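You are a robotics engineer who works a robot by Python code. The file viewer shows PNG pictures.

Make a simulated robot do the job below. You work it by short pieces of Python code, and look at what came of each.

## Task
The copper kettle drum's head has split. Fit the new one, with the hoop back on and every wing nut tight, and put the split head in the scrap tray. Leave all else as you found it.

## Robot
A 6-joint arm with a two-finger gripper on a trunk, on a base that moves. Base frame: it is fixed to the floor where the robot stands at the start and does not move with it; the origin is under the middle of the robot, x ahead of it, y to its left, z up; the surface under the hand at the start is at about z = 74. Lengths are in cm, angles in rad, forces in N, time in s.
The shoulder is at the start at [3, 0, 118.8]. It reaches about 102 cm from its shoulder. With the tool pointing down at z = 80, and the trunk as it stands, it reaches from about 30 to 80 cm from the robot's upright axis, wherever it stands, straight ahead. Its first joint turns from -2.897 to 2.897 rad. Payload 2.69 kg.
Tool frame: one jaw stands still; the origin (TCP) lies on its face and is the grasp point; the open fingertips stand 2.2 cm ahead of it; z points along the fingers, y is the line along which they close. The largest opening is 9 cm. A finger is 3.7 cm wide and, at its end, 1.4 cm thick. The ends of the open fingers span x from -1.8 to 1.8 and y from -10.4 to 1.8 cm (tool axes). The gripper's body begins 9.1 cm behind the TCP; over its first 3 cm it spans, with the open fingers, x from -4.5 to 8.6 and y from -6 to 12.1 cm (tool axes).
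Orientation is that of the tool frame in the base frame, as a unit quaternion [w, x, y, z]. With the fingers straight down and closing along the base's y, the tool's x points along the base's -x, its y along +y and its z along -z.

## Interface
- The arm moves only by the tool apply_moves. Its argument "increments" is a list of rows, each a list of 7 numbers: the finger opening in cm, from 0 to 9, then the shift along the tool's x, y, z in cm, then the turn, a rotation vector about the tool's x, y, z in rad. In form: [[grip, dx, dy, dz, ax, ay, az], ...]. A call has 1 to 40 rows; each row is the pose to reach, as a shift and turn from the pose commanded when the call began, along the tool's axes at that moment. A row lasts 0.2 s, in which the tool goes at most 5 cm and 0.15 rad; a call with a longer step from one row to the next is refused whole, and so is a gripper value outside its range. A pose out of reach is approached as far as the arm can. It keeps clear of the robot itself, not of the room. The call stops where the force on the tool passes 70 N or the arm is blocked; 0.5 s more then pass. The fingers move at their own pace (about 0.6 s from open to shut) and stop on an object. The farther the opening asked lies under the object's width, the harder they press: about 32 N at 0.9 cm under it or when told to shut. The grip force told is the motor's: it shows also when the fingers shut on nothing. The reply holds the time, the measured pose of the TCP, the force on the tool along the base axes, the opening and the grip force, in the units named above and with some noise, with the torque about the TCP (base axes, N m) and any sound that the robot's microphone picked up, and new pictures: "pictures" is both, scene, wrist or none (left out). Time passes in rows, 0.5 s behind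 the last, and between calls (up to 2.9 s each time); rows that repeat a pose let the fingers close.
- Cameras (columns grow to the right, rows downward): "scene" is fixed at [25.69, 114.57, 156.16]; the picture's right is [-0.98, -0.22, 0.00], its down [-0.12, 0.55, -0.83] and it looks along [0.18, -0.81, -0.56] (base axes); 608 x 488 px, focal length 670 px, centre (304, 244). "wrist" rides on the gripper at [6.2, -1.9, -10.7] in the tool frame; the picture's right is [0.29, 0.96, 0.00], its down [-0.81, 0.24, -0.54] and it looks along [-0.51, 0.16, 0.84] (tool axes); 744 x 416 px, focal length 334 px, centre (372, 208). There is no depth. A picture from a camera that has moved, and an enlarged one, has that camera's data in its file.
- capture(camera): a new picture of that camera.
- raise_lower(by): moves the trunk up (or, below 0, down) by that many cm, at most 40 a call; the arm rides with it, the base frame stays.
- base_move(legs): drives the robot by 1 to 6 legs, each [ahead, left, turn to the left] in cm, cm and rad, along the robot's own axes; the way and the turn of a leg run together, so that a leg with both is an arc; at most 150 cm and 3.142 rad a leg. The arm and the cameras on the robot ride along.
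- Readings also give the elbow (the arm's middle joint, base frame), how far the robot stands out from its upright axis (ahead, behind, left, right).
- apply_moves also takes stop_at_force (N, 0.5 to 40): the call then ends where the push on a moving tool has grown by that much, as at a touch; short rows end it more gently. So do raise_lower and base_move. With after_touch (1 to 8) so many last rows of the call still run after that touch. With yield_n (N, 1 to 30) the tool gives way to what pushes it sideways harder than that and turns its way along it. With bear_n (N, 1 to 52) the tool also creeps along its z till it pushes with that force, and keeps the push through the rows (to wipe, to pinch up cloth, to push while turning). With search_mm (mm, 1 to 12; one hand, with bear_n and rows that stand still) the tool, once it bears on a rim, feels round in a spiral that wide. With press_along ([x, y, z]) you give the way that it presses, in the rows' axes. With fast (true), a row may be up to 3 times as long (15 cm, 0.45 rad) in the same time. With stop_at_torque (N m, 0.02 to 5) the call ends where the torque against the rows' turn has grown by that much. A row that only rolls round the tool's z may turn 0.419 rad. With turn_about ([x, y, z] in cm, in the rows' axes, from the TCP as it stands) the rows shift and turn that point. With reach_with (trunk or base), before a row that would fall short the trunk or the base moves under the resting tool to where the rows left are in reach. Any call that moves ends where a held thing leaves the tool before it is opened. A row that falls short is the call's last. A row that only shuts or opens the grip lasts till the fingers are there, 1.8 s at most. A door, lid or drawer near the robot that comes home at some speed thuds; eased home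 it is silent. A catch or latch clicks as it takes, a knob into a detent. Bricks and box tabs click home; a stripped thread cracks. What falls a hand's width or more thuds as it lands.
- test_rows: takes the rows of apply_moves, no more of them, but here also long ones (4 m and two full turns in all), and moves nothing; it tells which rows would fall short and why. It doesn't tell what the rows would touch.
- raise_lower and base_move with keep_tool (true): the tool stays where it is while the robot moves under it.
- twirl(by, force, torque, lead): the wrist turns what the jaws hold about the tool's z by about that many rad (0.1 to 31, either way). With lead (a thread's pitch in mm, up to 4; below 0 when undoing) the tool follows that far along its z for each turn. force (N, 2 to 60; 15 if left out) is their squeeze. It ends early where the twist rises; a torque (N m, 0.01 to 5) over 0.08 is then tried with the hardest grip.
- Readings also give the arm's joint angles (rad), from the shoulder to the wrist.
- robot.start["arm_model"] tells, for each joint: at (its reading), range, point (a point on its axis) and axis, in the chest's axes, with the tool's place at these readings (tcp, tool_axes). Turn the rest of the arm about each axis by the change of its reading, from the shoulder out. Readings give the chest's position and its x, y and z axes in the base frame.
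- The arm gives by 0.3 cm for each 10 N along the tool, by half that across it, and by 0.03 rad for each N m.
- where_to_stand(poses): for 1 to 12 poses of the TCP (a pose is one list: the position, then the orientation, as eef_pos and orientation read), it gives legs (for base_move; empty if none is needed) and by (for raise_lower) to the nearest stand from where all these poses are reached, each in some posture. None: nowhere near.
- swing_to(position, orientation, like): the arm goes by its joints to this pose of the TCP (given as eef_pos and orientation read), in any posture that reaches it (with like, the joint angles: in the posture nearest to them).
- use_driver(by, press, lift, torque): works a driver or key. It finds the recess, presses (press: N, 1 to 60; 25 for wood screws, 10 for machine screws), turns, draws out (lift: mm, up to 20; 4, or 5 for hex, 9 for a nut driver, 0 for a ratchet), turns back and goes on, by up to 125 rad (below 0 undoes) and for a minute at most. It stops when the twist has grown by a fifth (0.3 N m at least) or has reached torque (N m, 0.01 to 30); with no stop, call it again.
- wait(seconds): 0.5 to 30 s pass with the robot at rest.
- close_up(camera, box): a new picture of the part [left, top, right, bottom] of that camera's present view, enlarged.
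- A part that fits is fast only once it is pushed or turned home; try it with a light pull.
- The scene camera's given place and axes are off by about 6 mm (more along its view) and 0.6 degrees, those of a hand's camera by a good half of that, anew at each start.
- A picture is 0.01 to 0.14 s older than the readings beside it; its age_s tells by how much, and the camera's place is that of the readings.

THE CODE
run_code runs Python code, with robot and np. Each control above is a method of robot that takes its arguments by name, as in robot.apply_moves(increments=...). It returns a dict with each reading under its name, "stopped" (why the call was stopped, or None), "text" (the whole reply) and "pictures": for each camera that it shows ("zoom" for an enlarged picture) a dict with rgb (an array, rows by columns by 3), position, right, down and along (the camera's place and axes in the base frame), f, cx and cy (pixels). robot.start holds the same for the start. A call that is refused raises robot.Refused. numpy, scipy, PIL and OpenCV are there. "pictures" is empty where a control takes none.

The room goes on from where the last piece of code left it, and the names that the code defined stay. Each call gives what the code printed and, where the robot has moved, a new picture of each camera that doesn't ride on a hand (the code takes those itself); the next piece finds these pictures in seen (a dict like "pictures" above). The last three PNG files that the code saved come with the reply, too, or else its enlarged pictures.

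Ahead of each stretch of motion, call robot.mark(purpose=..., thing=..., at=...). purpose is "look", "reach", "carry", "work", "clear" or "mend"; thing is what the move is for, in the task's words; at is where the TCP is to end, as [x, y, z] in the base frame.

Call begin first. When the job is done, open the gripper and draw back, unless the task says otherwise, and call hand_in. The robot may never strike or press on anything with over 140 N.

Request:
begin()

```text
The code runs in /workdir/runs/start0.
time: 0.0
eef_pos: [50.66, 15.92, 102.23]
orientation: [-0.001, 0.0, 1.0, -0.001]
contact_force: [0.4, -0.4, -0.6]
wrist_torque: [-0.02, 0.03, 0.01]
opening: 8.99
finger_force: 0.1
joint angles: [-0.323, 0.501, 0.0, 1.948, -0.002, 0.691, 0.325]
elbow: [24.95, 7.59, 152.55]
trunk travel left (down, up): [-25.7, 28.3]
robot x, y, heading: [-0.18, 0.29, 0.003]
stands out: [56.6, 27.0, 28.2, 27.0]
chest position: [0.39, 0.1, 118.81]
chest axes: [[1.0, 0.0, -0.0028], [0.0, 1.0, -0.0008], [0.0028, 0.0008, 1.0]]
at 0 s; pictures: scene
```

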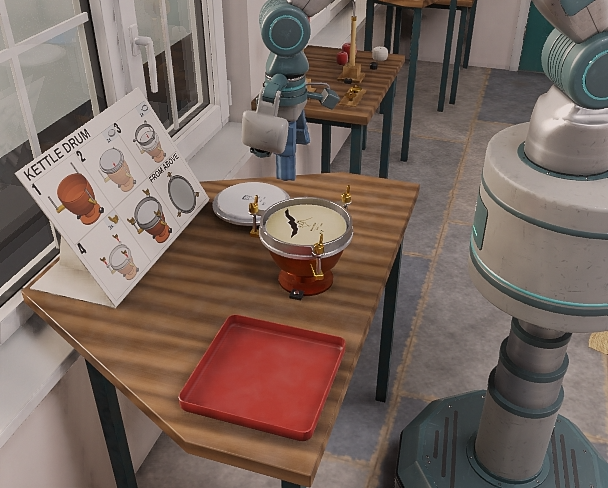

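```python
from PIL import Image
import json
print(robot.start.keys())
print(robot.start['text'])
print(robot.start['arm_model'])
def save(p,name): Image.fromarray(p['rgb']).save(name)
r=robot.close_up(camera='scene',box=[10,80,220,310]); print(r['text']); save(r['pictures']['zoom'],'a.png')
r=robot.close_up(camera='scene',box=[200,165,370,305]); save(r['pictures']['zoom'],'b.png')
r=robot.capture(camera='wrist'); save(r['pictures']['wrist'],'c.png'); print({k:v for k,v in r['pictures']['wrist'].items() if k!='rgb'})
```

```text
dict_keys(['stopped', 'text', 'time', 'eef_pos', 'orientation', 'contact_force', 'wrist_torque', 'opening', 'finger_force', 'joint angles', 'elbow', 'trunk travel left (down, up)', 'robot x, y, heading', 'stands out', 'chest position', 'chest axes', 'pictures', 'arm_model'])
time: 0.0
eef_pos: [50.66, 15.92, 102.23]
orientation: [-0.001, 0.0, 1.0, -0.001]
contact_force: [0.4, -0.4, -0.6]
wrist_torque: [-0.02, 0.03, 0.01]
opening: 8.99
finger_force: 0.1
joint angles: [-0.323, 0.501, 0.0, 1.948, -0.002, 0.691, 0.325]
elbow: [24.95, 7.59, 152.55]
trunk travel left (down, up): [-25.7, 28.3]
robot x, y, heading: [-0.18, 0.29, 0.003]
stands out: [56.6, 27.0, 28.2, 27.0]
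chest position: [0.39, 0.1, 118.81]
chest axes: [[1.0, 0.0, -0.0028], [0.0, 1.0, -0.0008], [0.0028, 0.0008, 1.0]]
{'at': [-0.32341, 0.50108, 0.0, 1.94744, -0.00105, 0.69132, 0.32411], 'range': [[-2.86234, 2.86234], [-1.46608, 2.05949], [0.0, 0.0], [0.03491, 2.56563], [-2.86234, 2.86234], [-2.00713, 2.00713], [-3.00197, 3.00197]], 'point': [[2.71, -0.08, -17.24], [2.66, -0.1, 0.08], [8.17, 1.75, 10.76], [24.33, 7.17, 33.82], [34.49, 10.58, 27.16], [49.97, 15.76, 7.62], [50.0, 15.77, 0.62]], 'axis': [[0.0028, 0.0008, -1.0], [-0.3178, 0.9481, -0.0001], [0.0, 0.0, 0.0], [-0.3178, 0.9481, -0.0001], [0.608, 0.2037, -0.7674], [-0.3186, 0.9479, -0.0008], [0.0047, 0.0007, -1.0]], 'slides': [False, False, False, False, False, False, False], 'tcp': [50.08, 15.78, -16.18], 'tool_axes': [[-1.0, -0.0001, -0.0047], [-0.0001, 1.0, 0.0007], [0.0047, 0.0007, -1.0]]}
2.12 times; it has an f, cx and cy of its own
{'position': array([ 44.57,  13.92, 112.86]), 'right': array([-0.2889,  0.9574, -0.0018]), 'down': array([0.809 , 0.2451, 0.5344]), 'along': array([ 0.512 ,  0.1529, -0.8453]), 'f': 333.9, 'cx': 372.0, 'cy': 208.0, 'age_s': 0.113}
at 0 s; pictures: a.png, b.png, c.png
```

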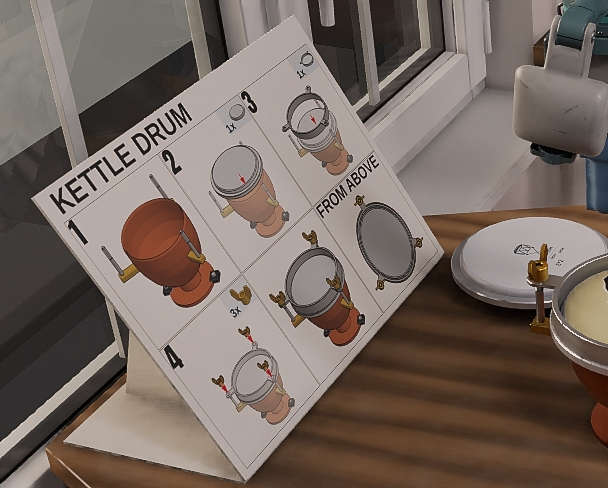

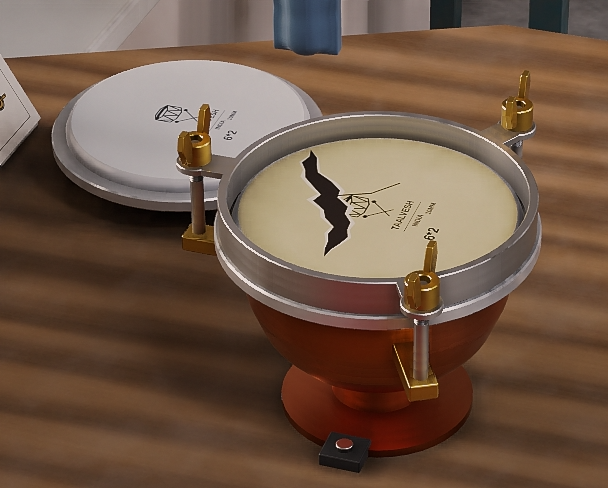

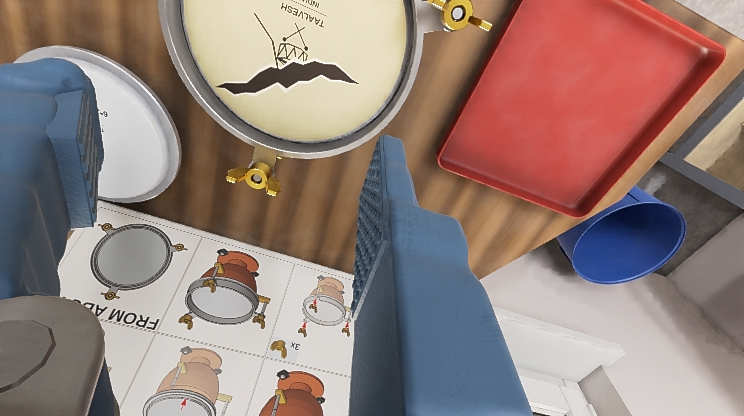

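```python
S0=robot.capture(camera='scene')['pictures']['scene']
W0=robot.capture(camera='wrist')['pictures']['wrist']
print({k:v for k,v in S0.items() if k!='rgb'})
def zoom(cam,box,name=None):
    p=robot.close_up(camera=cam,box=[int(b) for b in box])['pictures']['zoom']
    if name: save(p,name)
    return p
z1=zoom('scene',[30,140,130,240],'a.png')
z2=zoom('scene',[90,90,190,200],'b.png')
z3=zoom('scene',[80,170,210,300],'c.png')
```

```text
{'position': array([ 25.69, 114.57, 156.16]), 'right': array([-0.9763, -0.2163,  0.    ]), 'down': array([-0.1218,  0.5499, -0.8263]), 'along': array([ 0.1787, -0.8067, -0.5632]), 'f': 670.4, 'cx': 304.0, 'cy': 244.0, 'age_s': 0.112}
at 0 s; pictures: a.png, b.png, c.png
```

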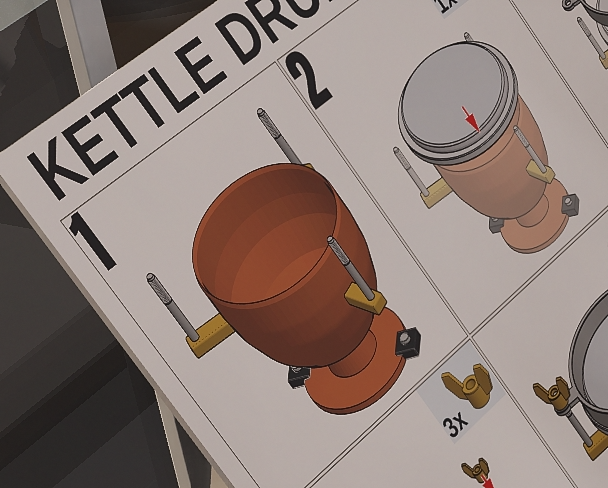

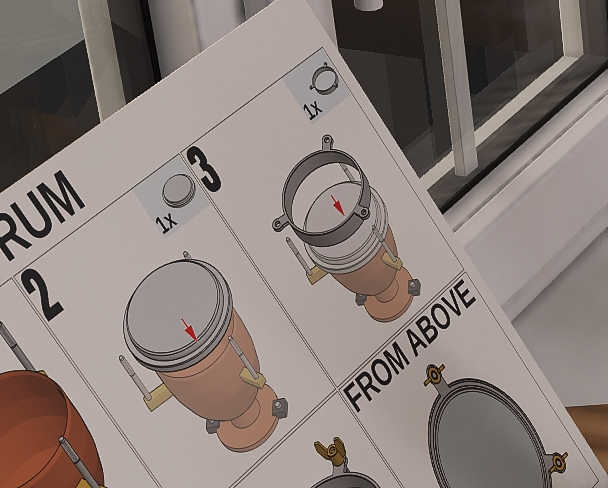

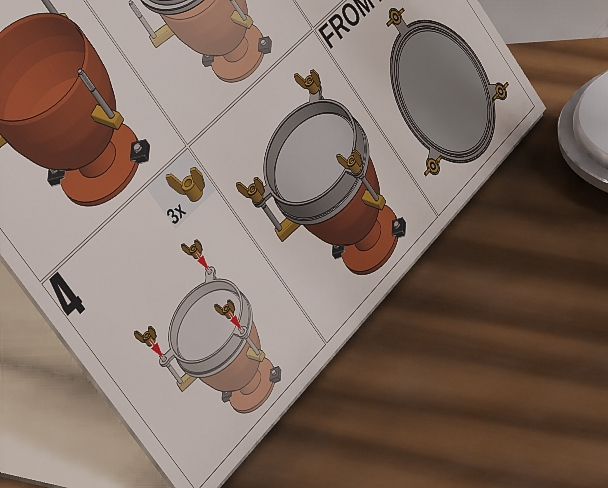

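```python
zA=zoom('scene',[230,190,290,240],'a.png')
zB=zoom('scene',[290,225,350,285],'b.png')
zC=zoom('scene',[320,175,380,225],'c.png')
for z in (zA,zB,zC): print({k:v for k,v in z.items() if k!='rgb'}, z['rgb'].shape)
```

```text
{'position': array([ 25.69, 114.57, 156.16]), 'right': array([-0.9763, -0.2163,  0.    ]), 'down': array([-0.1218,  0.5499, -0.8263]), 'along': array([ 0.1787, -0.8067, -0.5632]), 'f': 6543.0, 'cx': 733.4, 'cy': 527.0, 'age_s': 0.112} (488, 608, 3)
{'position': array([ 25.69, 114.57, 156.16]), 'right': array([-0.9763, -0.2163,  0.    ]), 'down': array([-0.1218,  0.5499, -0.8263]), 'along': array([ 0.1787, -0.8067, -0.5632]), 'f': 5452.5, 'cx': 173.9, 'cy': 154.5, 'age_s': 0.112} (488, 608, 3)
{'position': array([ 25.69, 114.57, 156.16]), 'right': array([-0.9763, -0.2163,  0.    ]), 'down': array([-0.1218,  0.5499, -0.8263]), 'along': array([ 0.1787, -0.8067, -0.5632]), 'f': 6543.0, 'cx': -145.0, 'cy': 673.4, 'age_s': 0.112} (488, 608, 3)
at 0 s; pictures: a.png, b.png, c.png
```

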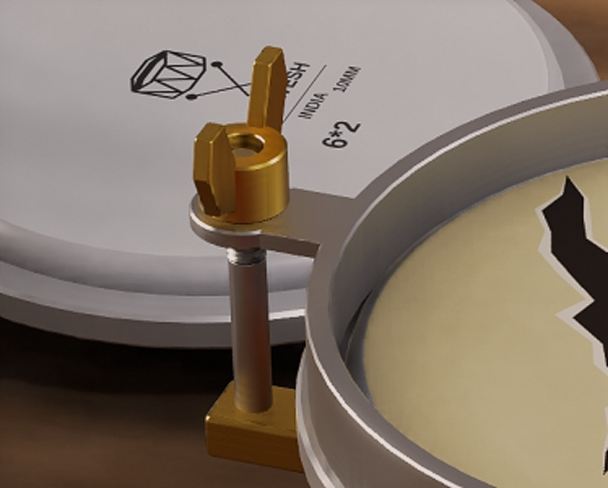

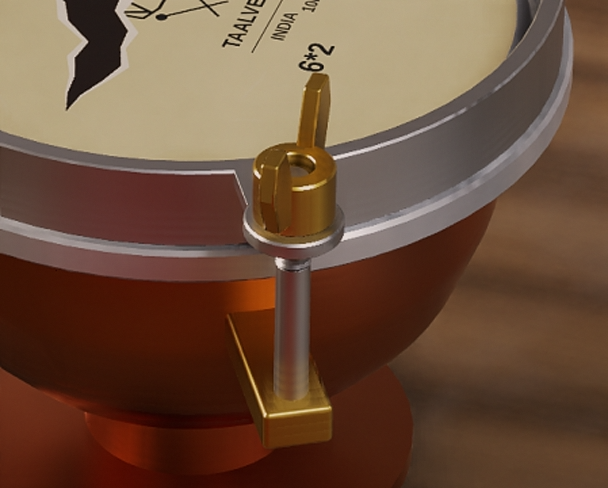

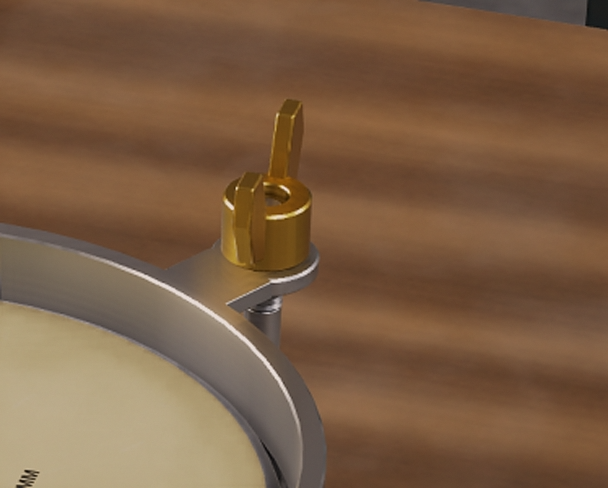

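```python
wA=zoom('wrist',[200,135,320,205],'a.png')
wB=zoom('wrist',[400,0,520,70],'b.png')
wH=zoom('wrist',[0,30,260,220],'c.png')
for z in (wA,wB,wH): print({k:v for k,v in z.items() if k!='rgb'}, z['rgb'].shape)
```

```text
{'position': array([ 44.57,  13.92, 112.86]), 'right': array([-0.2889,  0.9574, -0.0018]), 'down': array([0.809 , 0.2451, 0.5344]), 'along': array([ 0.512 ,  0.1529, -0.8453]), 'f': 1984.4, 'cx': 1037.6, 'cy': 433.8, 'age_s': 0.113} (416, 744, 3)
{'position': array([ 44.57,  13.92, 112.86]), 'right': array([-0.2889,  0.9574, -0.0018]), 'down': array([0.809 , 0.2451, 0.5344]), 'along': array([ 0.512 ,  0.1529, -0.8453]), 'f': 1984.4, 'cx': -151.0, 'cy': 1236.1, 'age_s': 0.113} (416, 744, 3)
{'position': array([ 44.57,  13.92, 112.86]), 'right': array([-0.2889,  0.9574, -0.0018]), 'down': array([0.809 , 0.2451, 0.5344]), 'along': array([ 0.512 ,  0.1529, -0.8453]), 'f': 731.1, 'cx': 814.5, 'cy': 389.7, 'age_s': 0.113} (416, 744, 3)
at 0 s; pictures: a.png, b.png, c.png
```

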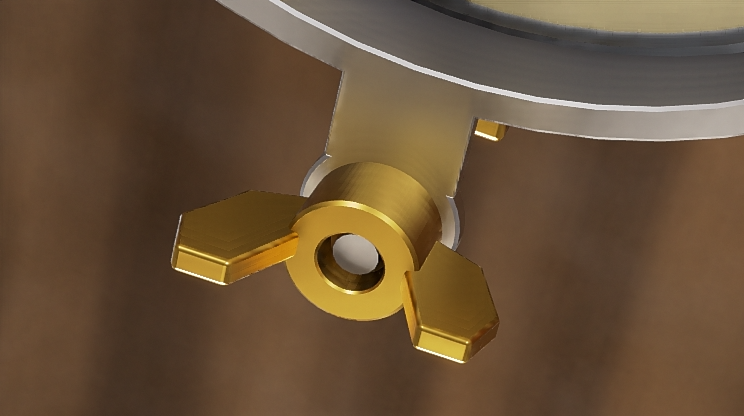

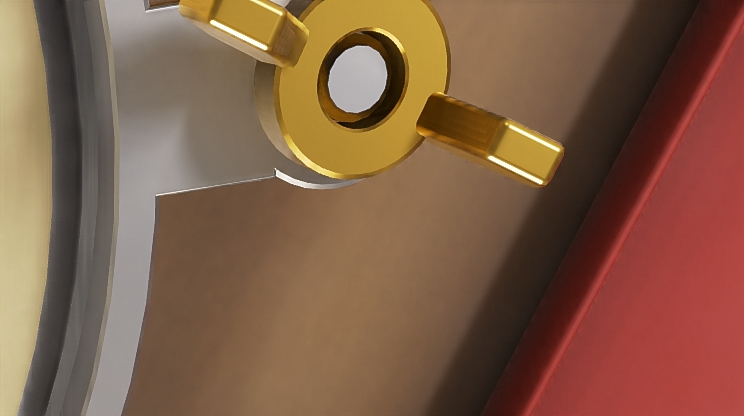

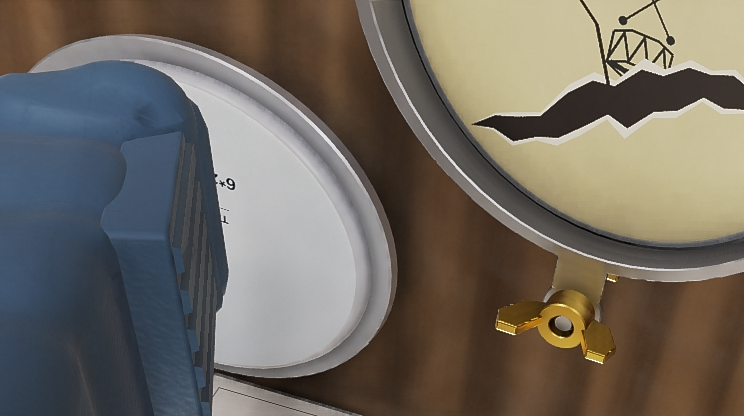

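```python
np.set_printoptions(precision=3,suppress=True)
def ray(p,u,v):
    d=np.array(p['along'])+np.array(p['right'])*(u-p['cx'])/p['f']+np.array(p['down'])*(v-p['cy'])/p['f']
    return np.array(p['position'],float),d/np.linalg.norm(d)
def atz(p,u,v,z):
    o,d=ray(p,u,v); return o+d*(z-o[2])/d[2]
def tri(*obs):
    A=np.zeros((3,3));b=np.zeros(3);rs=[]
    for p,u,v in obs:
        o,d=ray(p,u,v);M=np.eye(3)-np.outer(d,d);A+=M;b+=M@o;rs.append((o,M))
    x=np.linalg.solve(A,b)
    return x,[round(float(np.linalg.norm(M@(x-o))),3) for o,M in rs]
def proj(p,X):
    d=np.asarray(X,float)-np.array(p['position'])
    z=d@np.array(p['along'])
    return np.stack([p['cx']+p['f']*(d@np.array(p['right']))/z,p['cy']+p['f']*(d@np.array(p['down']))/z],-1)
print('A',tri((zA,246,143),(wA,350,263)))
print('B',tri((zB,295,162),(wB,363,80)))
print('A wing -y',tri((zA,270,52),(wA,198,272)))
print('A wing +y',tri((zA,209,130),(wA,441,350)))
print('B wing -y',tri((zB,316,79),(wB,212,12)))
print('B wing +y',tri((zB,271,157),(wB,527,152)))
print('crack tip -y',tri((zA,568,176),(W0,216,87)))
print('crack tip +y',tri((zB,67,110),(W0,359,83)))
```

```text
A (array([58.801,  8.72 , 89.845]), [0.183, 0.183])
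B (array([44.021, 19.105, 89.726]), [0.136, 0.136])
A wing -y (array([58.711,  7.2  , 91.066]), [0.165, 0.165])
A wing +y (array([59.059, 10.219, 90.967]), [0.197, 0.197])
B wing -y (array([43.944, 17.277, 90.707]), [0.128, 0.128])
B wing +y (array([44.195, 20.648, 90.852]), [0.183, 0.183])
crack tip -y (array([53.383,  4.506, 87.381]), [0.123, 0.123])
crack tip +y (array([50.168, 14.525, 87.146]), [0.174, 0.174])
at 0 s; pictures: none, as the robot has not moved
```

```python
for nm,p,u,v in [('A',zA,246,143),('B',zB,295,162),('C',zC,268,194),('Aw',wA,350,263),('Bw',wB,363,80)]:
    print(nm,atz(p,u,v,89.8))
P=[atz(zA,246,143,89.8),atz(zB,295,162,89.8),atz(zC,268,194,89.8)]
print(np.mean(P,0),[np.linalg.norm(P[i]-P[i-1]) for i in range(3)])
for nm,u,v in [('t1',419,184),('t2',311,476),('t3',188,446),('t4',23,291),('t5',330,172),('t6',200,183),('card',115,307),('card2',208,199)]:
    print(nm,atz(S0,u,v,74))
for nm,u,v in [('tr1',232,315),('tr2',347,339),('tr3',311,435),('tr4',178,402)]:
    print(nm,atz(S0,u,v,76))
zD=zoom('scene',[245,180,365,305],'a.png')
zH=zoom('scene',[205,170,300,240],'b.png')
zT=zoom('scene',[165,300,360,450],'c.png')
```

```text
A [59.028  8.48  89.8  ]
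B [44.134 19.235 89.8  ]
C [42.324  0.949 89.8  ]
Aw [58.615  8.744 89.8  ]
Bw [43.889 19.064 89.8  ]
[48.495  9.555 89.8  ] [np.float64(18.322543501325274), np.float64(18.370717941636478), np.float64(18.37469240923738)]
t1 [ 29.406 -35.396  74.   ]
t2 [37.916 54.711 74.   ]
t3 [57.144 53.511 74.   ]
t4 [102.328  24.956  74.   ]
t5 [ 52.343 -36.803  74.   ]
t6 [ 83.139 -24.017  74.   ]
card [82.42 25.59 74.  ]
card2 [ 78.552 -16.928  74.   ]
tr1 [59.031 25.23  76.   ]
tr2 [37.334 27.062 76.   ]
tr3 [39.12  49.097 76.   ]
tr4 [60.96  47.259 76.   ]
at 0 s; pictures: a.png, b.png, c.png
```

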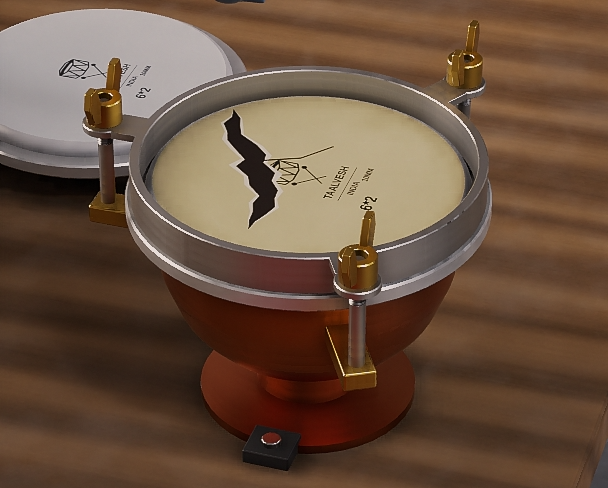

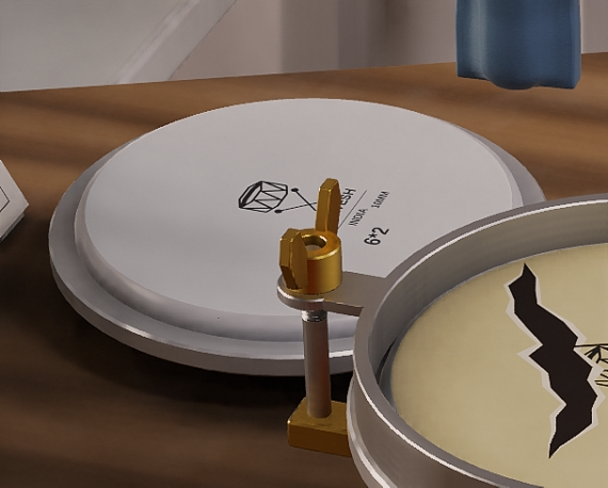

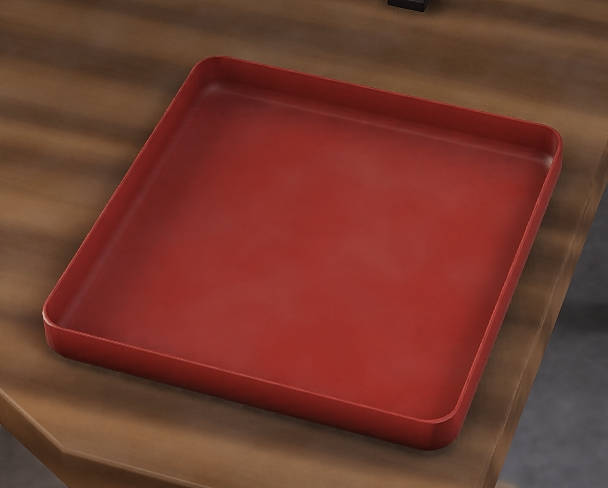

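```python
from scipy.optimize import least_squares
from PIL import ImageDraw
import cv2
def fitcirc(obs,x0,fixz=None):
    def res(x):
        z=x[2] if fixz is None else fixz
        return [np.linalg.norm(atz(p,u,v,z)[:2]-x[:2])-x[3] for p,pts in obs for u,v in pts]
    s=least_squares(res,x0); 
    if fixz is not None: s.x[2]=fixz
    return s.x,np.abs(s.fun).max()
# new head flange top outer edge
o1=[(zH,[(50,250),(62,200),(100,158),(75,293),(130,331),(200,353),(280,360),(545,200),(520,168),(480,140)]),
    (wH,[(75,50),(130,39),(200,52),(270,93),(330,148),(375,215),(391,270),(383,322),(350,363)])]
print(fitcirc(o1,[65,-10,77,8.6]))
for z in (75,76,77,78,79): print(z,fitcirc(o1[:1],[65,-10,77,8.6],z),fitcirc(o1[1:],[65,-10,77,8.6],z))
print('6',tri((zH,371,241),(wH,231,184)))
# hoop top outer edge
o2=[(zD,[(130,168),(148,205),(200,240),(260,256),(320,257),(420,232),(470,192),(489,150),(470,112),(400,78),(310,67),(230,78),(165,110)])]
for z in (88,88.5,89): print(fitcirc(o2,[48,9,88,8.6],z))
z4=zoom('scene',[208,195,268,240],'a.png')
z5=zoom('scene',[252,225,312,273],'b.png')
z6=zoom('scene',[310,210,370,258],'c.png')
```

```text
(array([ 65.83 , -11.56 ,  77.847,   8.87 ]), np.float64(0.20044054857920024))
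75 (array([ 67.329, -16.168,  75.   ,   9.195]), np.float64(0.14024963041880056)) (array([ 67.417, -13.506,  75.   ,   9.467]), np.float64(0.18860172633496575))
76 (array([ 66.816, -14.557,  76.   ,   9.081]), np.float64(0.13852540064601193)) (array([ 66.813, -12.782,  76.   ,   9.217]), np.float64(0.18362005066866338))
77 (array([ 66.303, -12.946,  77.   ,   8.968]), np.float64(0.13679301983489545)) (array([ 66.21 , -12.057,  77.   ,   8.966]), np.float64(0.1786385525199652))
78 (array([ 65.79 , -11.335,  78.   ,   8.855]), np.float64(0.13506486755084346)) (array([ 65.606, -11.333,  78.   ,   8.716]), np.float64(0.17365670661805943))
79 (array([65.277, -9.724, 79.   ,  8.742]), np.float64(0.13333659820382593)) (array([ 65.003, -10.609,  79.   ,   8.466]), np.float64(0.16867534859508737))
6 (array([62.42 , -9.453, 78.793]), [0.182, 0.182])
(array([48.632,  8.942, 88.   ,  8.699]), np.float64(0.3916697511318219))
(array([48.464,  9.717, 88.5  ,  8.635]), np.float64(0.38876872144557595))
(array([48.296, 10.492, 89.   ,  8.571]), np.float64(0.3858956374761462))
at 0 s; pictures: a.png, b.png, c.png
```

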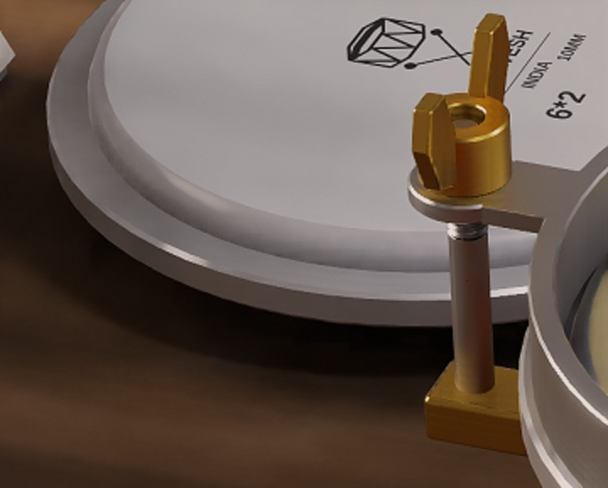

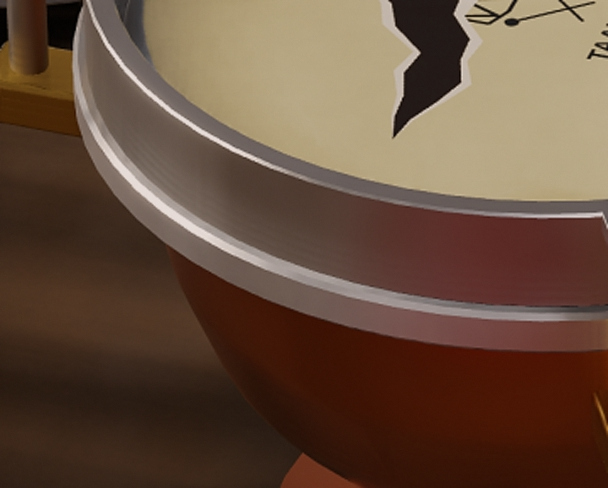

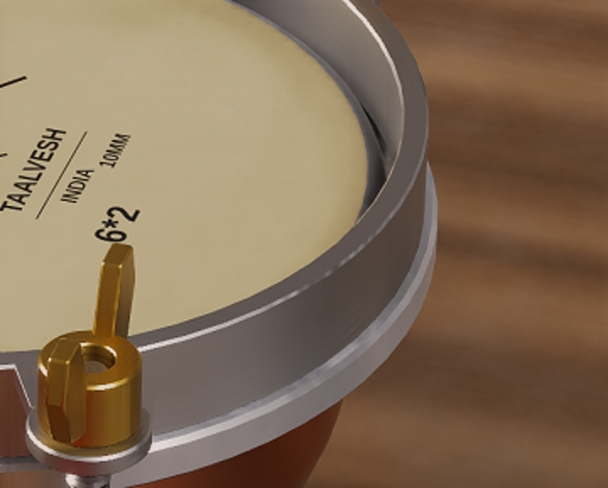

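```python
zG=zoom('scene',[190,0,400,190],'a.png')
zG2=zoom('scene',[230,85,340,190],'b.png')
wG=zoom('wrist',[0,0,560,416],'c.png')
```

```text
at 0 s; pictures: a.png, b.png, c.png
```

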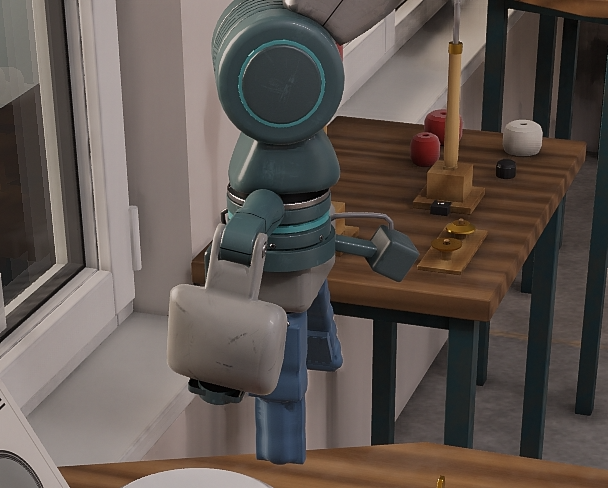

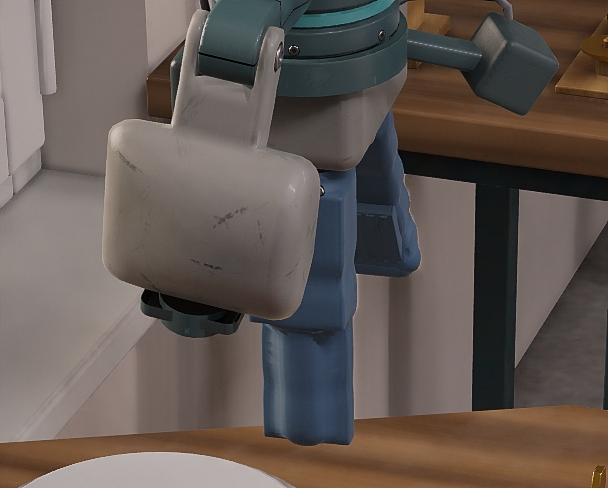

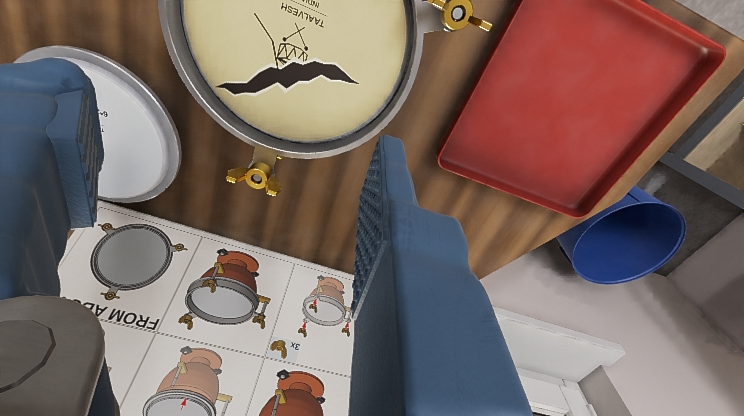

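```python
from scipy.spatial.transform import Rotation as Rot, Slerp
r=robot.capture(camera='wrist'); print(r.keys(), r['text'])
for i in range(4):
    p=robot.capture(camera='wrist')['pictures']['wrist']; print(p['position'],p['along'].tolist(),p['right'].tolist())
print(repr(robot.start['eef_pos']),repr(robot.start['orientation']))
AM=robot.start['arm_model']
def q2R(q): return Rot.from_quat([q[1],q[2],q[3],q[0]]).as_matrix()
def R2q(R): x=Rot.from_matrix(R).as_quat(); return [x[3],x[0],x[1],x[2]]
CH=np.array(robot.start['chest position']); CA=np.array(robot.start['chest axes']).T
def fk(q,ch=None):
    ch=CH if ch is None else ch
    p=np.array(AM['tcp'],float);R=np.array(AM['tool_axes']).T
    for i in range(6,-1,-1):
        a=np.array(AM['axis'][i]); 
        if not a.any(): continue
        M=Rot.from_rotvec(a/np.linalg.norm(a)*(q[i]-AM['at'][i])).as_matrix(); o=np.array(AM['point'][i])
        p=o+M@(p-o);R=M@R
    return ch+CA@p,CA@R
def ik(p,R,q0):
    idx=[0,1,3,4,5,6]
    def res(x):
        q=np.zeros(7);q[idx]=x;pp,RR=fk(q)
        return np.r_[pp-p,30*Rot.from_matrix(RR@R.T).as_rotvec()]
    s=least_squares(res,np.array(q0)[idx]);q=np.zeros(7);q[idx]=s.x
    return q,np.linalg.norm(s.fun)
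def Rdown(psi_deg):
    a=np.radians(psi_deg);x=np.array([np.cos(a),np.sin(a),0]);z=np.array([0,0,-1.]);return np.stack([x,np.cross(z,x),z],1)
def Rside(h_deg,t_deg):
    h=np.radians(h_deg);t=np.radians(t_deg)
    z=np.array([np.cos(h)*np.cos(t),np.sin(h)*np.cos(t),-np.sin(t)]);x=np.array([-np.sin(h),np.cos(h),0]);return np.stack([x,np.cross(z,x),z],1)
def U(a): a=np.radians(a);return np.array([np.cos(a),np.sin(a),0])
q0=robot.start['joint angles']
for nm,p,R,g in [('A',[59.6,8.7,91],Rdown(85),[-.3,.5,0,1.9,0,.7,1.8]),('park',[68,32,76.5],Rdown(180),q0),
   ('hoop',[39.7,10.3,89.7],Rdown(265),q0),('hoop park',[34,-15,77.3],Rdown(265),q0),
   ('old',np.array([48.3,9.55,86.4])+10.3*U(140),Rside(-40,0),[-1,.8,0,2,1,-1.5,-1.5]),
   ('tray',np.array([49,37,80])+10.3*U(135),Rside(-45,12),[-1,.8,0,2,1,-1.5,-1.5]),
   ('new',np.array([65.8,-11.5,78])+10.3*U(240),Rside(60,8),[.7,1.3,0,1,-1,-1.5,-1.5]),
   ('newdrum',np.array([48.3,9.55,86.4])+10.3*U(265),Rside(85,0),[.7,1.3,0,1,-1,-1.5,-1.5])]:
    print(nm,*ik(np.array(p,float),R,g), robot.where_to_stand(poses=[list(map(float,p))+list(map(float,R2q(R)))])['text'])
wF=zoom('wrist',[320,120,480,330],'a.png')
wM=zoom('wrist',[0,50,160,240],'b.png')
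```

```text
dict_keys(['stopped', 'text', 'taken', 'pictures']) taken
[ 44.57  13.92 112.86] [0.512, 0.1529, -0.8453] [-0.2889, 0.9574, -0.0018]
[ 44.57  13.92 112.86] [0.512, 0.1529, -0.8453] [-0.2889, 0.9574, -0.0018]
[ 44.57  13.92 112.86] [0.512, 0.1529, -0.8453] [-0.2889, 0.9574, -0.0018]
[ 44.57  13.92 112.86] [0.512, 0.1529, -0.8453] [-0.2889, 0.9574, -0.0018]
[50.66, 15.92, 102.23] [-0.001, 0.0, 1.0, -0.001]
A [-0.153  0.831  0.     1.704  0.     0.607  1.811] 1.6544233774049296e-10 legs: []
by: 0.0
park [-0.458  1.431  0.     0.816  0.     0.895  0.458] 9.425089305922268e-14 legs: [[15.0, 7.5, 0.0]]
by: 0.0
hoop [-0.274  0.625  0.     2.322  0.     0.195 -1.21 ] 1.6875631707919956e-14 legs: []
by: 0.0
hoop park [ 0.452  0.965  0.     2.314 -0.    -0.137 -1.935] 7.038302065430245e-14 legs: []
by: 0.0
old [-1.024  1.351  0.     1.993  1.72  -1.541  1.77 ] 3.5370749903771026e-14 legs: []
by: 0.0
tray [-1.22   1.6    0.     0.948  2.047 -1.629  1.037] 4.097749463674382e-14 legs: [[0.0, 7.5, 0.0]]
by: -10.0
new [ 0.728  2.414  0.    -0.615 -1.756 -1.736 -3.4  ] 6.115144980477649e-13 legs: [[7.5, 0.0, 0.0]]
by: -10.0
newdrum [ 0.524  1.369  0.     1.656 -2.005 -1.62  -4.606] 2.6053579716141485e-14 legs: []
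by: 0.0
at 0 s; pictures: scene, a.png, b.png
```

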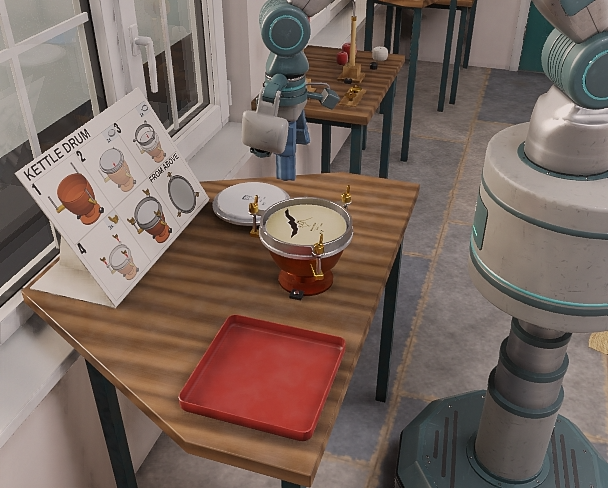

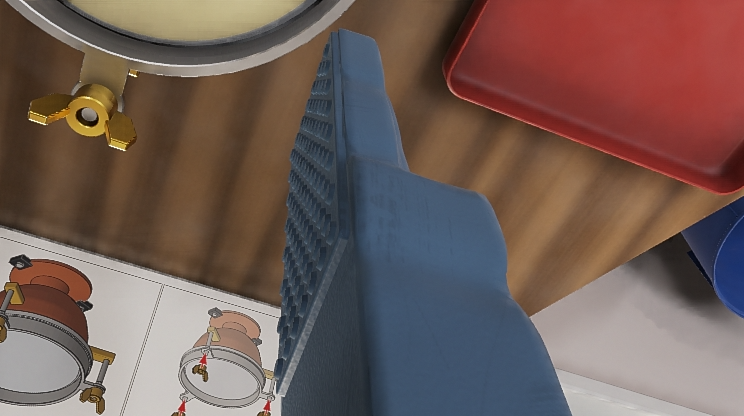

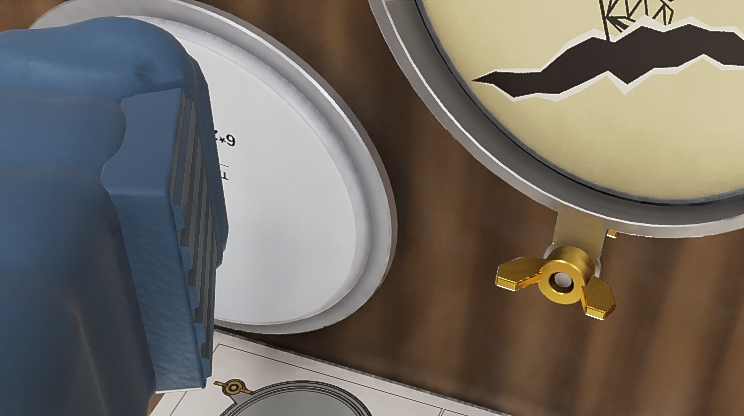

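```python
class St: pass
st=St(); st.p=np.array(robot.start['eef_pos']); st.R=q2R(robot.start['orientation']); st.g=9.0; st.last=robot.start
LOG=[]
def show(r):
    st.last=r; LOG.append({k:v for k,v in r.items() if k!='pictures'})
    R=q2R(r['orientation'])
    print('t',r['time'],'pos',r['eef_pos'],'dpos',np.array(r['eef_pos'])-st.p,'drot',Rot.from_matrix(R@st.R.T).as_rotvec(),'F',r['contact_force'],'T',r['wrist_torque'],'open',r['opening'],r['finger_force'],'q',r['joint angles'],'STOP' if r['stopped'] else '',r['stopped'] or '')
    known=('time','eef_pos','orientation','contact_force','wrist_torque','opening','finger_force','joint angles','elbow','trunk travel','robot x','stands out','chest ')
    for l in r['text'].split('\n'):
        if not l.startswith(known): print('   >',l)
def mkrows(poses):
    return [[float(g)]+[float(v) for v in st.R.T@(np.asarray(p)-st.p)]+[float(v) for v in Rot.from_matrix(st.R.T@R).as_rotvec()] for p,R,g in poses]
def send(poses,**kw):
    r=None
    for i in range(0,len(poses),40):
        ch=poses[i:i+40]
        r=robot.apply_moves(increments=mkrows(ch),**kw)
        st.p,st.R,st.g=np.array(ch[-1][0],float),ch[-1][1],ch[-1][2]
        show(r)
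        if r['stopped']:
            st.p=np.array(r['eef_pos']);st.R=q2R(r['orientation']);break
    return r
def path(wps,v=3.5,w=0.135,smooth=2):
    # wps: (p,R,g[,v]); constant-speed legs, corners and ends rounded by a short moving average
    P=[st.p];Rs=[st.R];G=[st.g];T=[0.]
    for wp in wps:
        p=P[-1] if wp[0] is None else np.array(wp[0],float);R=Rs[-1] if wp[1] is None else wp[1];g=G[-1] if wp[2] is None else wp[2]
        vv=wp[3] if len(wp)>3 else v
        T.append(T[-1]+max(np.linalg.norm(p-P[-1])/vv,Rot.from_matrix(R@Rs[-1].T).magnitude()/w,0.5));P.append(p);Rs.append(R);G.append(g)
    P=np.array(P);n=int(np.ceil(T[-1]+smooth));T=np.array(T)*(n-smooth)/T[-1]
    sl=Slerp(T,Rot.from_matrix(Rs));out=[]
    for k in range(1,n+1):
        ts=np.clip(k-np.linspace(0,smooth,9),0,T[-1])
        out.append((np.array([np.interp(ts,T,P[:,j]).mean() for j in range(3)]),sl(ts).mean().as_matrix(),float(np.interp(min(k,T[-1]),T,G))))
    return out
def go(wps,v=3.5,w=0.135,smooth=2,**kw): return send(path(wps,v,w,smooth),**kw)
def mark(purpose,thing,at): robot.mark(purpose=purpose,thing=thing,at=[float(a) for a in at])
Z=np.array([0,0,1.])
def zat(cam,X,half,name=None,ref=None):
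    p=ref or robot.capture(camera=cam)['pictures'][cam];u,v=proj(p,X);H,W=p['rgb'].shape[:2];hv=half*H/W
    u=np.clip(u,half,W-half);v=np.clip(v,hv,H-hv)
    z=zoom(cam,[u-half,v-hv,u+half,v+hv],name);z['tp']=np.array(st.last['eef_pos']);z['tR']=q2R(st.last['orientation']);return z
def cap(cam,name=None):
    z=robot.capture(camera=cam)['pictures'][cam];z['tp']=np.array(st.last['eef_pos']);z['tR']=q2R(st.last['orientation'])
    if name: save(z,name)
    return z
for z in (W0,wA,wB,wH,wF,wM): z['tp']=st.p.copy();z['tR']=st.R.copy()
A=np.array([58.7,8.7,89.8]);B=np.array([43.95,19.1,89.8]);C=np.array([42.3,1.1,89.8])
R=Rdown(85);tgt=A+1.6*R[:,1];tgt[2]=95.0
mark('reach','wing nut',tgt)
r=go([(tgt+2*Z,R,3.2),(tgt,R,3.2)])
W1=cap('wrist','a.png');w1A=zat('wrist',A,80,'b.png');s1=zat('scene',A+3*Z,50,'c.png')
```

```text
t 4.2 pos [60.12, 8.61, 95.15] dpos [-0.174  0.049  0.15 ] drot [0.003 0.003 0.007] F [-0.1, -0.7, 0.6] T [-0.01, -0.03, -0.01] open 3.04 0.0 q [-0.147, 0.754, 0.0, 1.702, 0.007, 0.684, 1.796]  
   > joints allow a turn about the tool's z of: [1.222, -4.712]
at 4 s; pictures: scene, a.png, b.png, c.png
```

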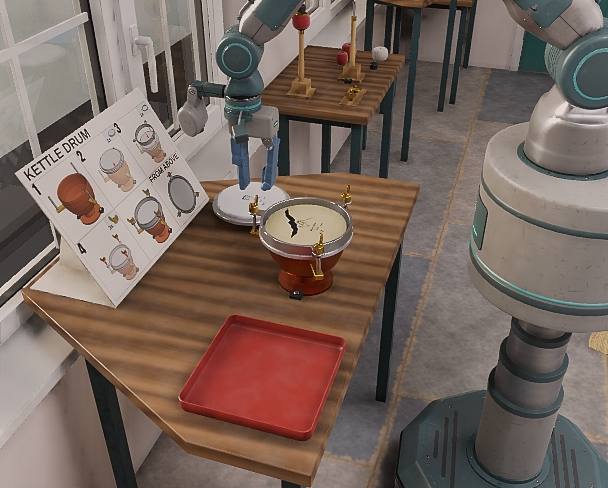

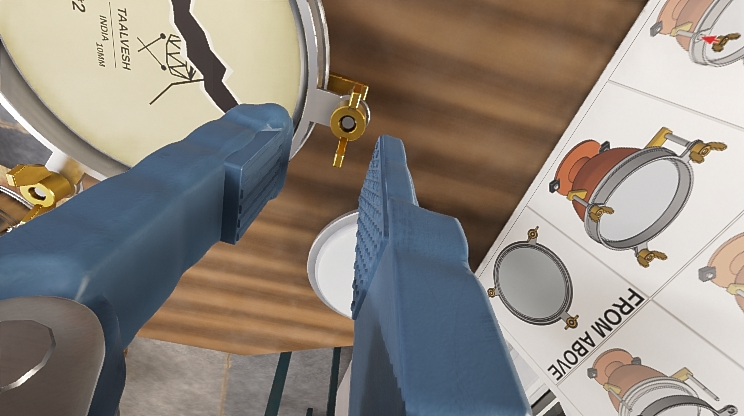

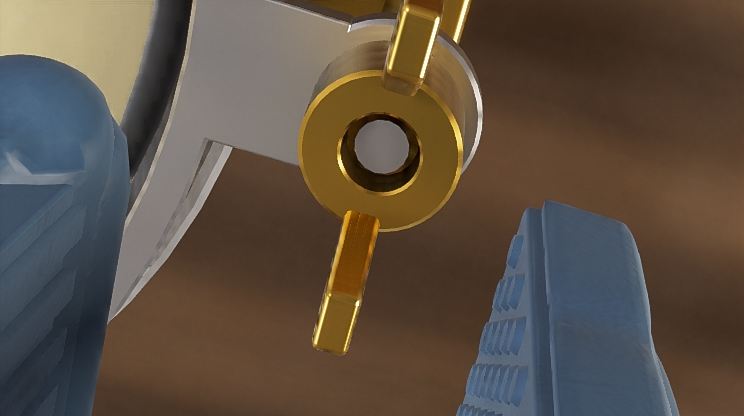

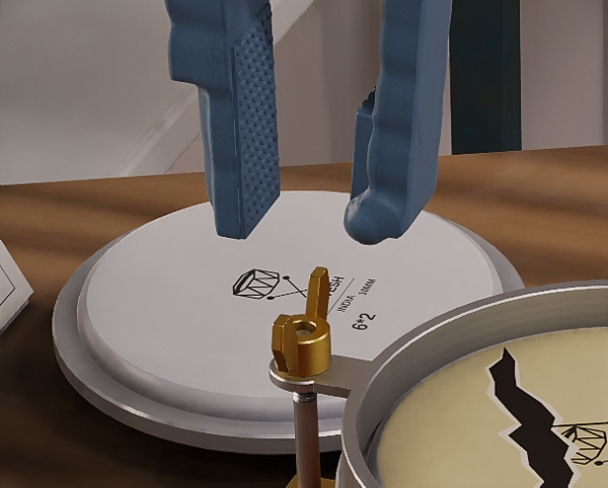

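```python
s1b=zoom('scene',[222,135,292,200],'a.png')
s1c=zoom('scene',[160,20,330,200],'b.png')
w1m=zoom('wrist',[180,90,420,260],'c.png')
```

```text
at 4 s; pictures: a.png, b.png, c.png
```

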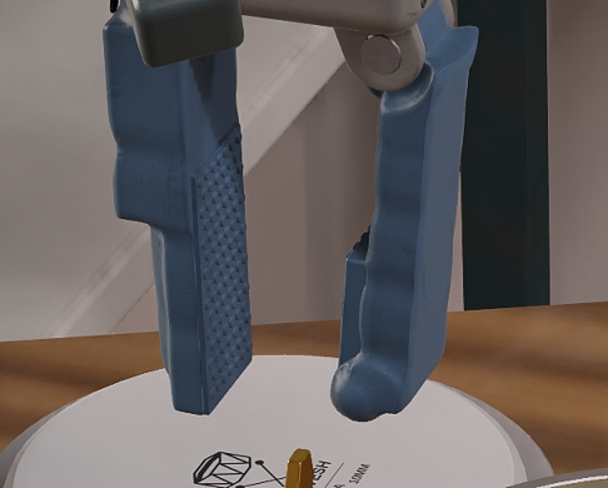

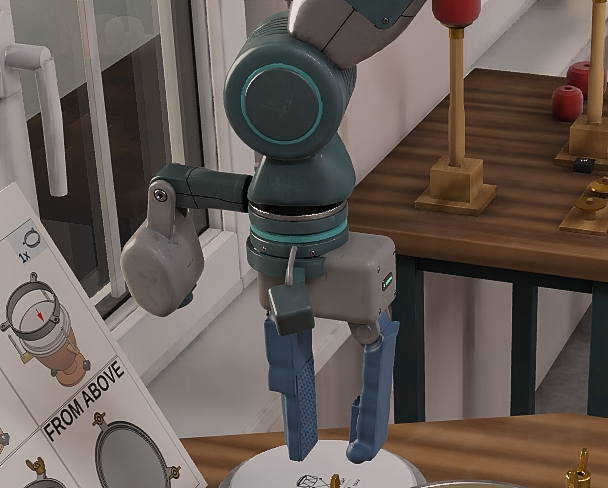

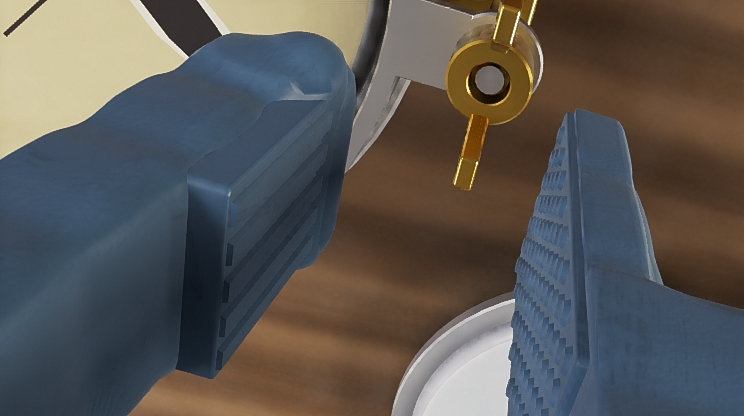

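```python
def zb(cam,box,name=None):
    z=zoom(cam,box,name);z['tp']=np.array(st.last['eef_pos']);z['tR']=q2R(st.last['orientation']);return z
for z in (s1b,s1c,w1m): z['tp']=W1['tp'];z['tR']=W1['tR']
w1L=zb('wrist',[90,0,290,115],'a.png')
w1C=zb('wrist',[0,155,120,225],'b.png')
sL=zb('scene',[275,200,335,248],'c.png')
```

```text
at 4 s; pictures: a.png, b.png, c.png
```

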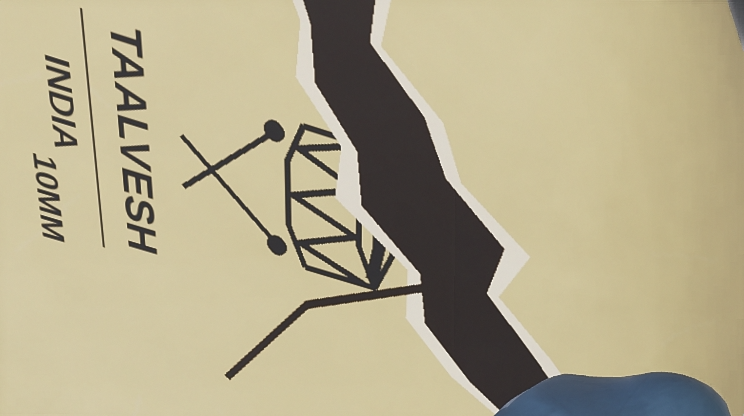

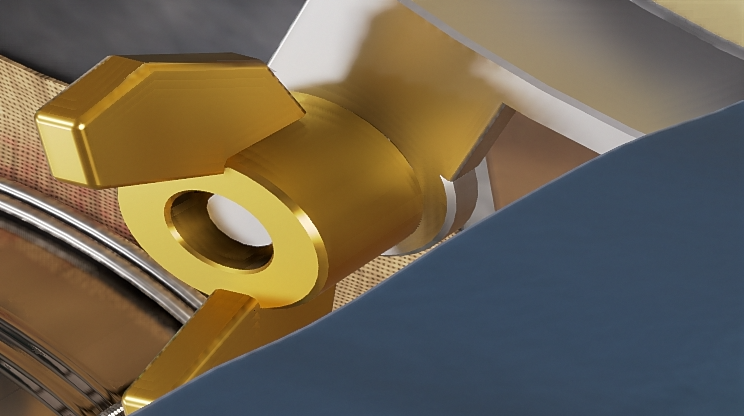

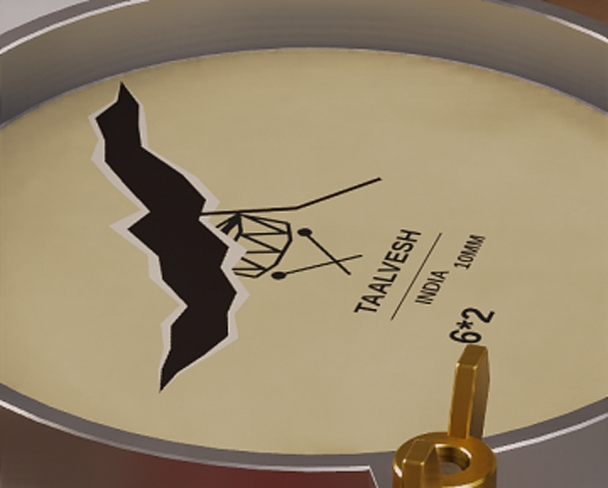

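```python
CAL=np.zeros(12)
def cc(p,cal=None):
    cal=CAL if cal is None else cal
    q=dict(p)
    if abs(p['position'][1]-114.57)<0.01:
        M=Rot.from_rotvec(cal[9:12]).as_matrix();q['position']=p['position']+cal[6:9]
    else:
        M=Rot.from_rotvec(p['tR']@cal[3:6]).as_matrix();q['position']=p['position']+p['tR']@cal[0:3]
    for k in('right','down','along'): q[k]=M@p[k]
    return q
OBS={'A':[(zA,246,143),(wA,350,263),(w1A,380,153)],
 'B':[(zB,295,162),(wB,363,80)],
 'C':[(zC,268,194),(w1C,219,231)],
 'd1':[(sL,304.5,233),(w1L,277,245),(wH,623,20.5)],
 'd2':[(sL,279,276),(w1L,274,130.5),(wH,670.5,40.5)],
 'k1':[(sL,110,225),(w1L,530,257),(wH,626,137)],
 'k2':[(sL,381,179),(w1L,227,378)],
 'l1':[(sL,441,233),(w1L,104,247)],
 'l2':[(sL,391,320),(w1L,81,8)],
 'ct':[(sL,122,81),(wH,471,124)],
 'Aw1':[(zA,270,52),(wA,198,270),(w1A,336,327)],
 'Aw2':[(zA,209,130),(wA,441,348),(w1A,413,47)],
 'n6':[(zH,371,241),(wH,231,184)],
 'ftip':[(s1b,209,415),(w1A,527,208)],
}
LEVEL=[['A','B','C'],['d1','d2','k2','l1','l2']]
TOOLPTS={'ftip':(w1A,[1.82,0,2.2],[.2,.08,.08])}
def bundle():
    global CAL
    names=list(OBS);X0=[tri(*[(cc(p),u,v) for p,u,v in OBS[n]])[0] for n in names]
    def res(x):
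        cal=x[:12];X=dict(zip(names,x[12:].reshape(-1,3)));r=[cal[:3]/.25,cal[3:6]/.005,cal[6:9]/.5,cal[9:]/.008]
        for n in names:
            for p,u,v in OBS[n]:
                o,d=ray(cc(p,cal),u,v);e=X[n]-o;r.append((e-d*(d@e))/0.04)
        for L in LEVEL:
            z=np.array([X[n][2] for n in L]);r.append((z-z.mean())/.03)
        for n,(p,t,s) in TOOLPTS.items(): r.append((p['tR'].T@(X[n]-p['tp'])-t)/s)
        return np.concatenate(r)
    s=least_squares(res,np.r_[CAL,np.ravel(X0)]);CAL=s.x[:12]
    cov=np.linalg.inv(s.jac.T@s.jac);sd=np.sqrt(np.diag(cov))
    print('cal',CAL,'\nsd',sd[:12],'cost',s.cost,len(s.fun))
    X=dict(zip(names,s.x[12:].reshape(-1,3)))
    for i,n in enumerate(names): print(n,X[n],sd[12+3*i:15+3*i],tri(*[(cc(p),u,v) for p,u,v in OBS[n]])[1])
    return X
X=bundle()
def intool(p,Xw): return p['tR'].T@(Xw-p['tp'])
def attool(p,u,v,ax,val,ref=None):
    ref=ref or p
    o,d=ray(cc(p),u,v);o=intool(ref,o);d=ref['tR'].T@d;return o+d*(val-o[ax])/d[ax]
print('ftip',intool(w1A,X['ftip']),'A',intool(w1A,X['A']))
for nm,u,v in [('bulb c',357,393),('bulb in',331,390),('bulb low',358,421),('pivot',381,54),('fix tip in',209,415),('fix tip out',173,409),('step',117,218),('step in',150,224),('padtop',197,177),('mov out',397,412),('mov out2',424,190),('mov in',376,180)]:
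    print(nm,attool(s1b,u,v,0,1.8))
print(attool(s1b,381,54,0,1.0), attool(s1b,345,262,0,1.3), attool(s1b,340,360,0,1.3))
```

```text
cal [-0.072  0.366  0.073 -0.001 -0.004  0.002 -0.381 -0.111 -0.187  0.003
  0.002  0.005] 
sd [0.082 0.077 0.132 0.004 0.003 0.004 0.364 0.429 0.386 0.003 0.003 0.003] cost 9.613981216759786 125
A [59.012  9.016 89.332] [0.038 0.043 0.111] [0.035, 0.013, 0.034]
B [44.066 19.546 89.327] [0.064 0.068 0.114] [0.019, 0.019]
C [42.385  1.331 89.307] [0.066 0.074 0.116] [0.023, 0.023]
d1 [48.911  9.138 86.726] [0.04  0.039 0.115] [0.008, 0.013, 0.016]
d2 [49.048 10.704 86.728] [0.041 0.04  0.115] [0.007, 0.014, 0.018]
k1 [52.532  9.761 86.744] [0.035 0.039 0.117] [0.02, 0.021, 0.034]
k2 [47.907  6.953 86.725] [0.047 0.049 0.116] [0.003, 0.003]
l1 [46.399  8.584 86.727] [0.051 0.051 0.116] [0.001, 0.001]
l2 [46.687 11.714 86.73 ] [0.053 0.052 0.115] [0.004, 0.004]
ct [53.592  4.614 86.744] [0.046 0.07  0.132] [0.006, 0.006]
Aw1 [58.898  7.475 90.572] [0.041 0.049 0.114] [0.023, 0.025, 0.008]
Aw2 [59.196 10.554 90.539] [0.042 0.045 0.111] [0.022, 0.011, 0.025]
n6 [62.812 -9.588 77.92 ] [0.116 0.198 0.216] [0.003, 0.003]
ftip [60.368 10.088 92.967] [0.043 0.068 0.077] [0.022, 0.022]
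ftip [1.488 0.135 2.187] A [ 0.299 -1.12   5.822]
bulb c [ 1.8   -3.941  0.717]
bulb in [ 1.8   -3.257  0.747]
bulb low [ 1.8   -3.938  1.509]
pivot [ 1.8   -4.883 -8.569]
fix tip in [1.8   0.038 2.013]
fix tip out [1.8   1.003 2.005]
step [ 1.8   2.17 -3.16]
step in [ 1.8    1.303 -3.13 ]
padtop [ 1.8   -0.013 -4.608]
mov out [ 1.8   -4.975  1.078]
mov out2 [ 1.8   -5.858 -5.149]
mov in [ 1.8   -4.643 -5.23 ]
[ 1.    -4.578 -8.159] [ 1.3   -3.568 -2.6  ] [ 1.3   -3.331  0.157]
at 4 s; pictures: none, as the robot has not moved
```

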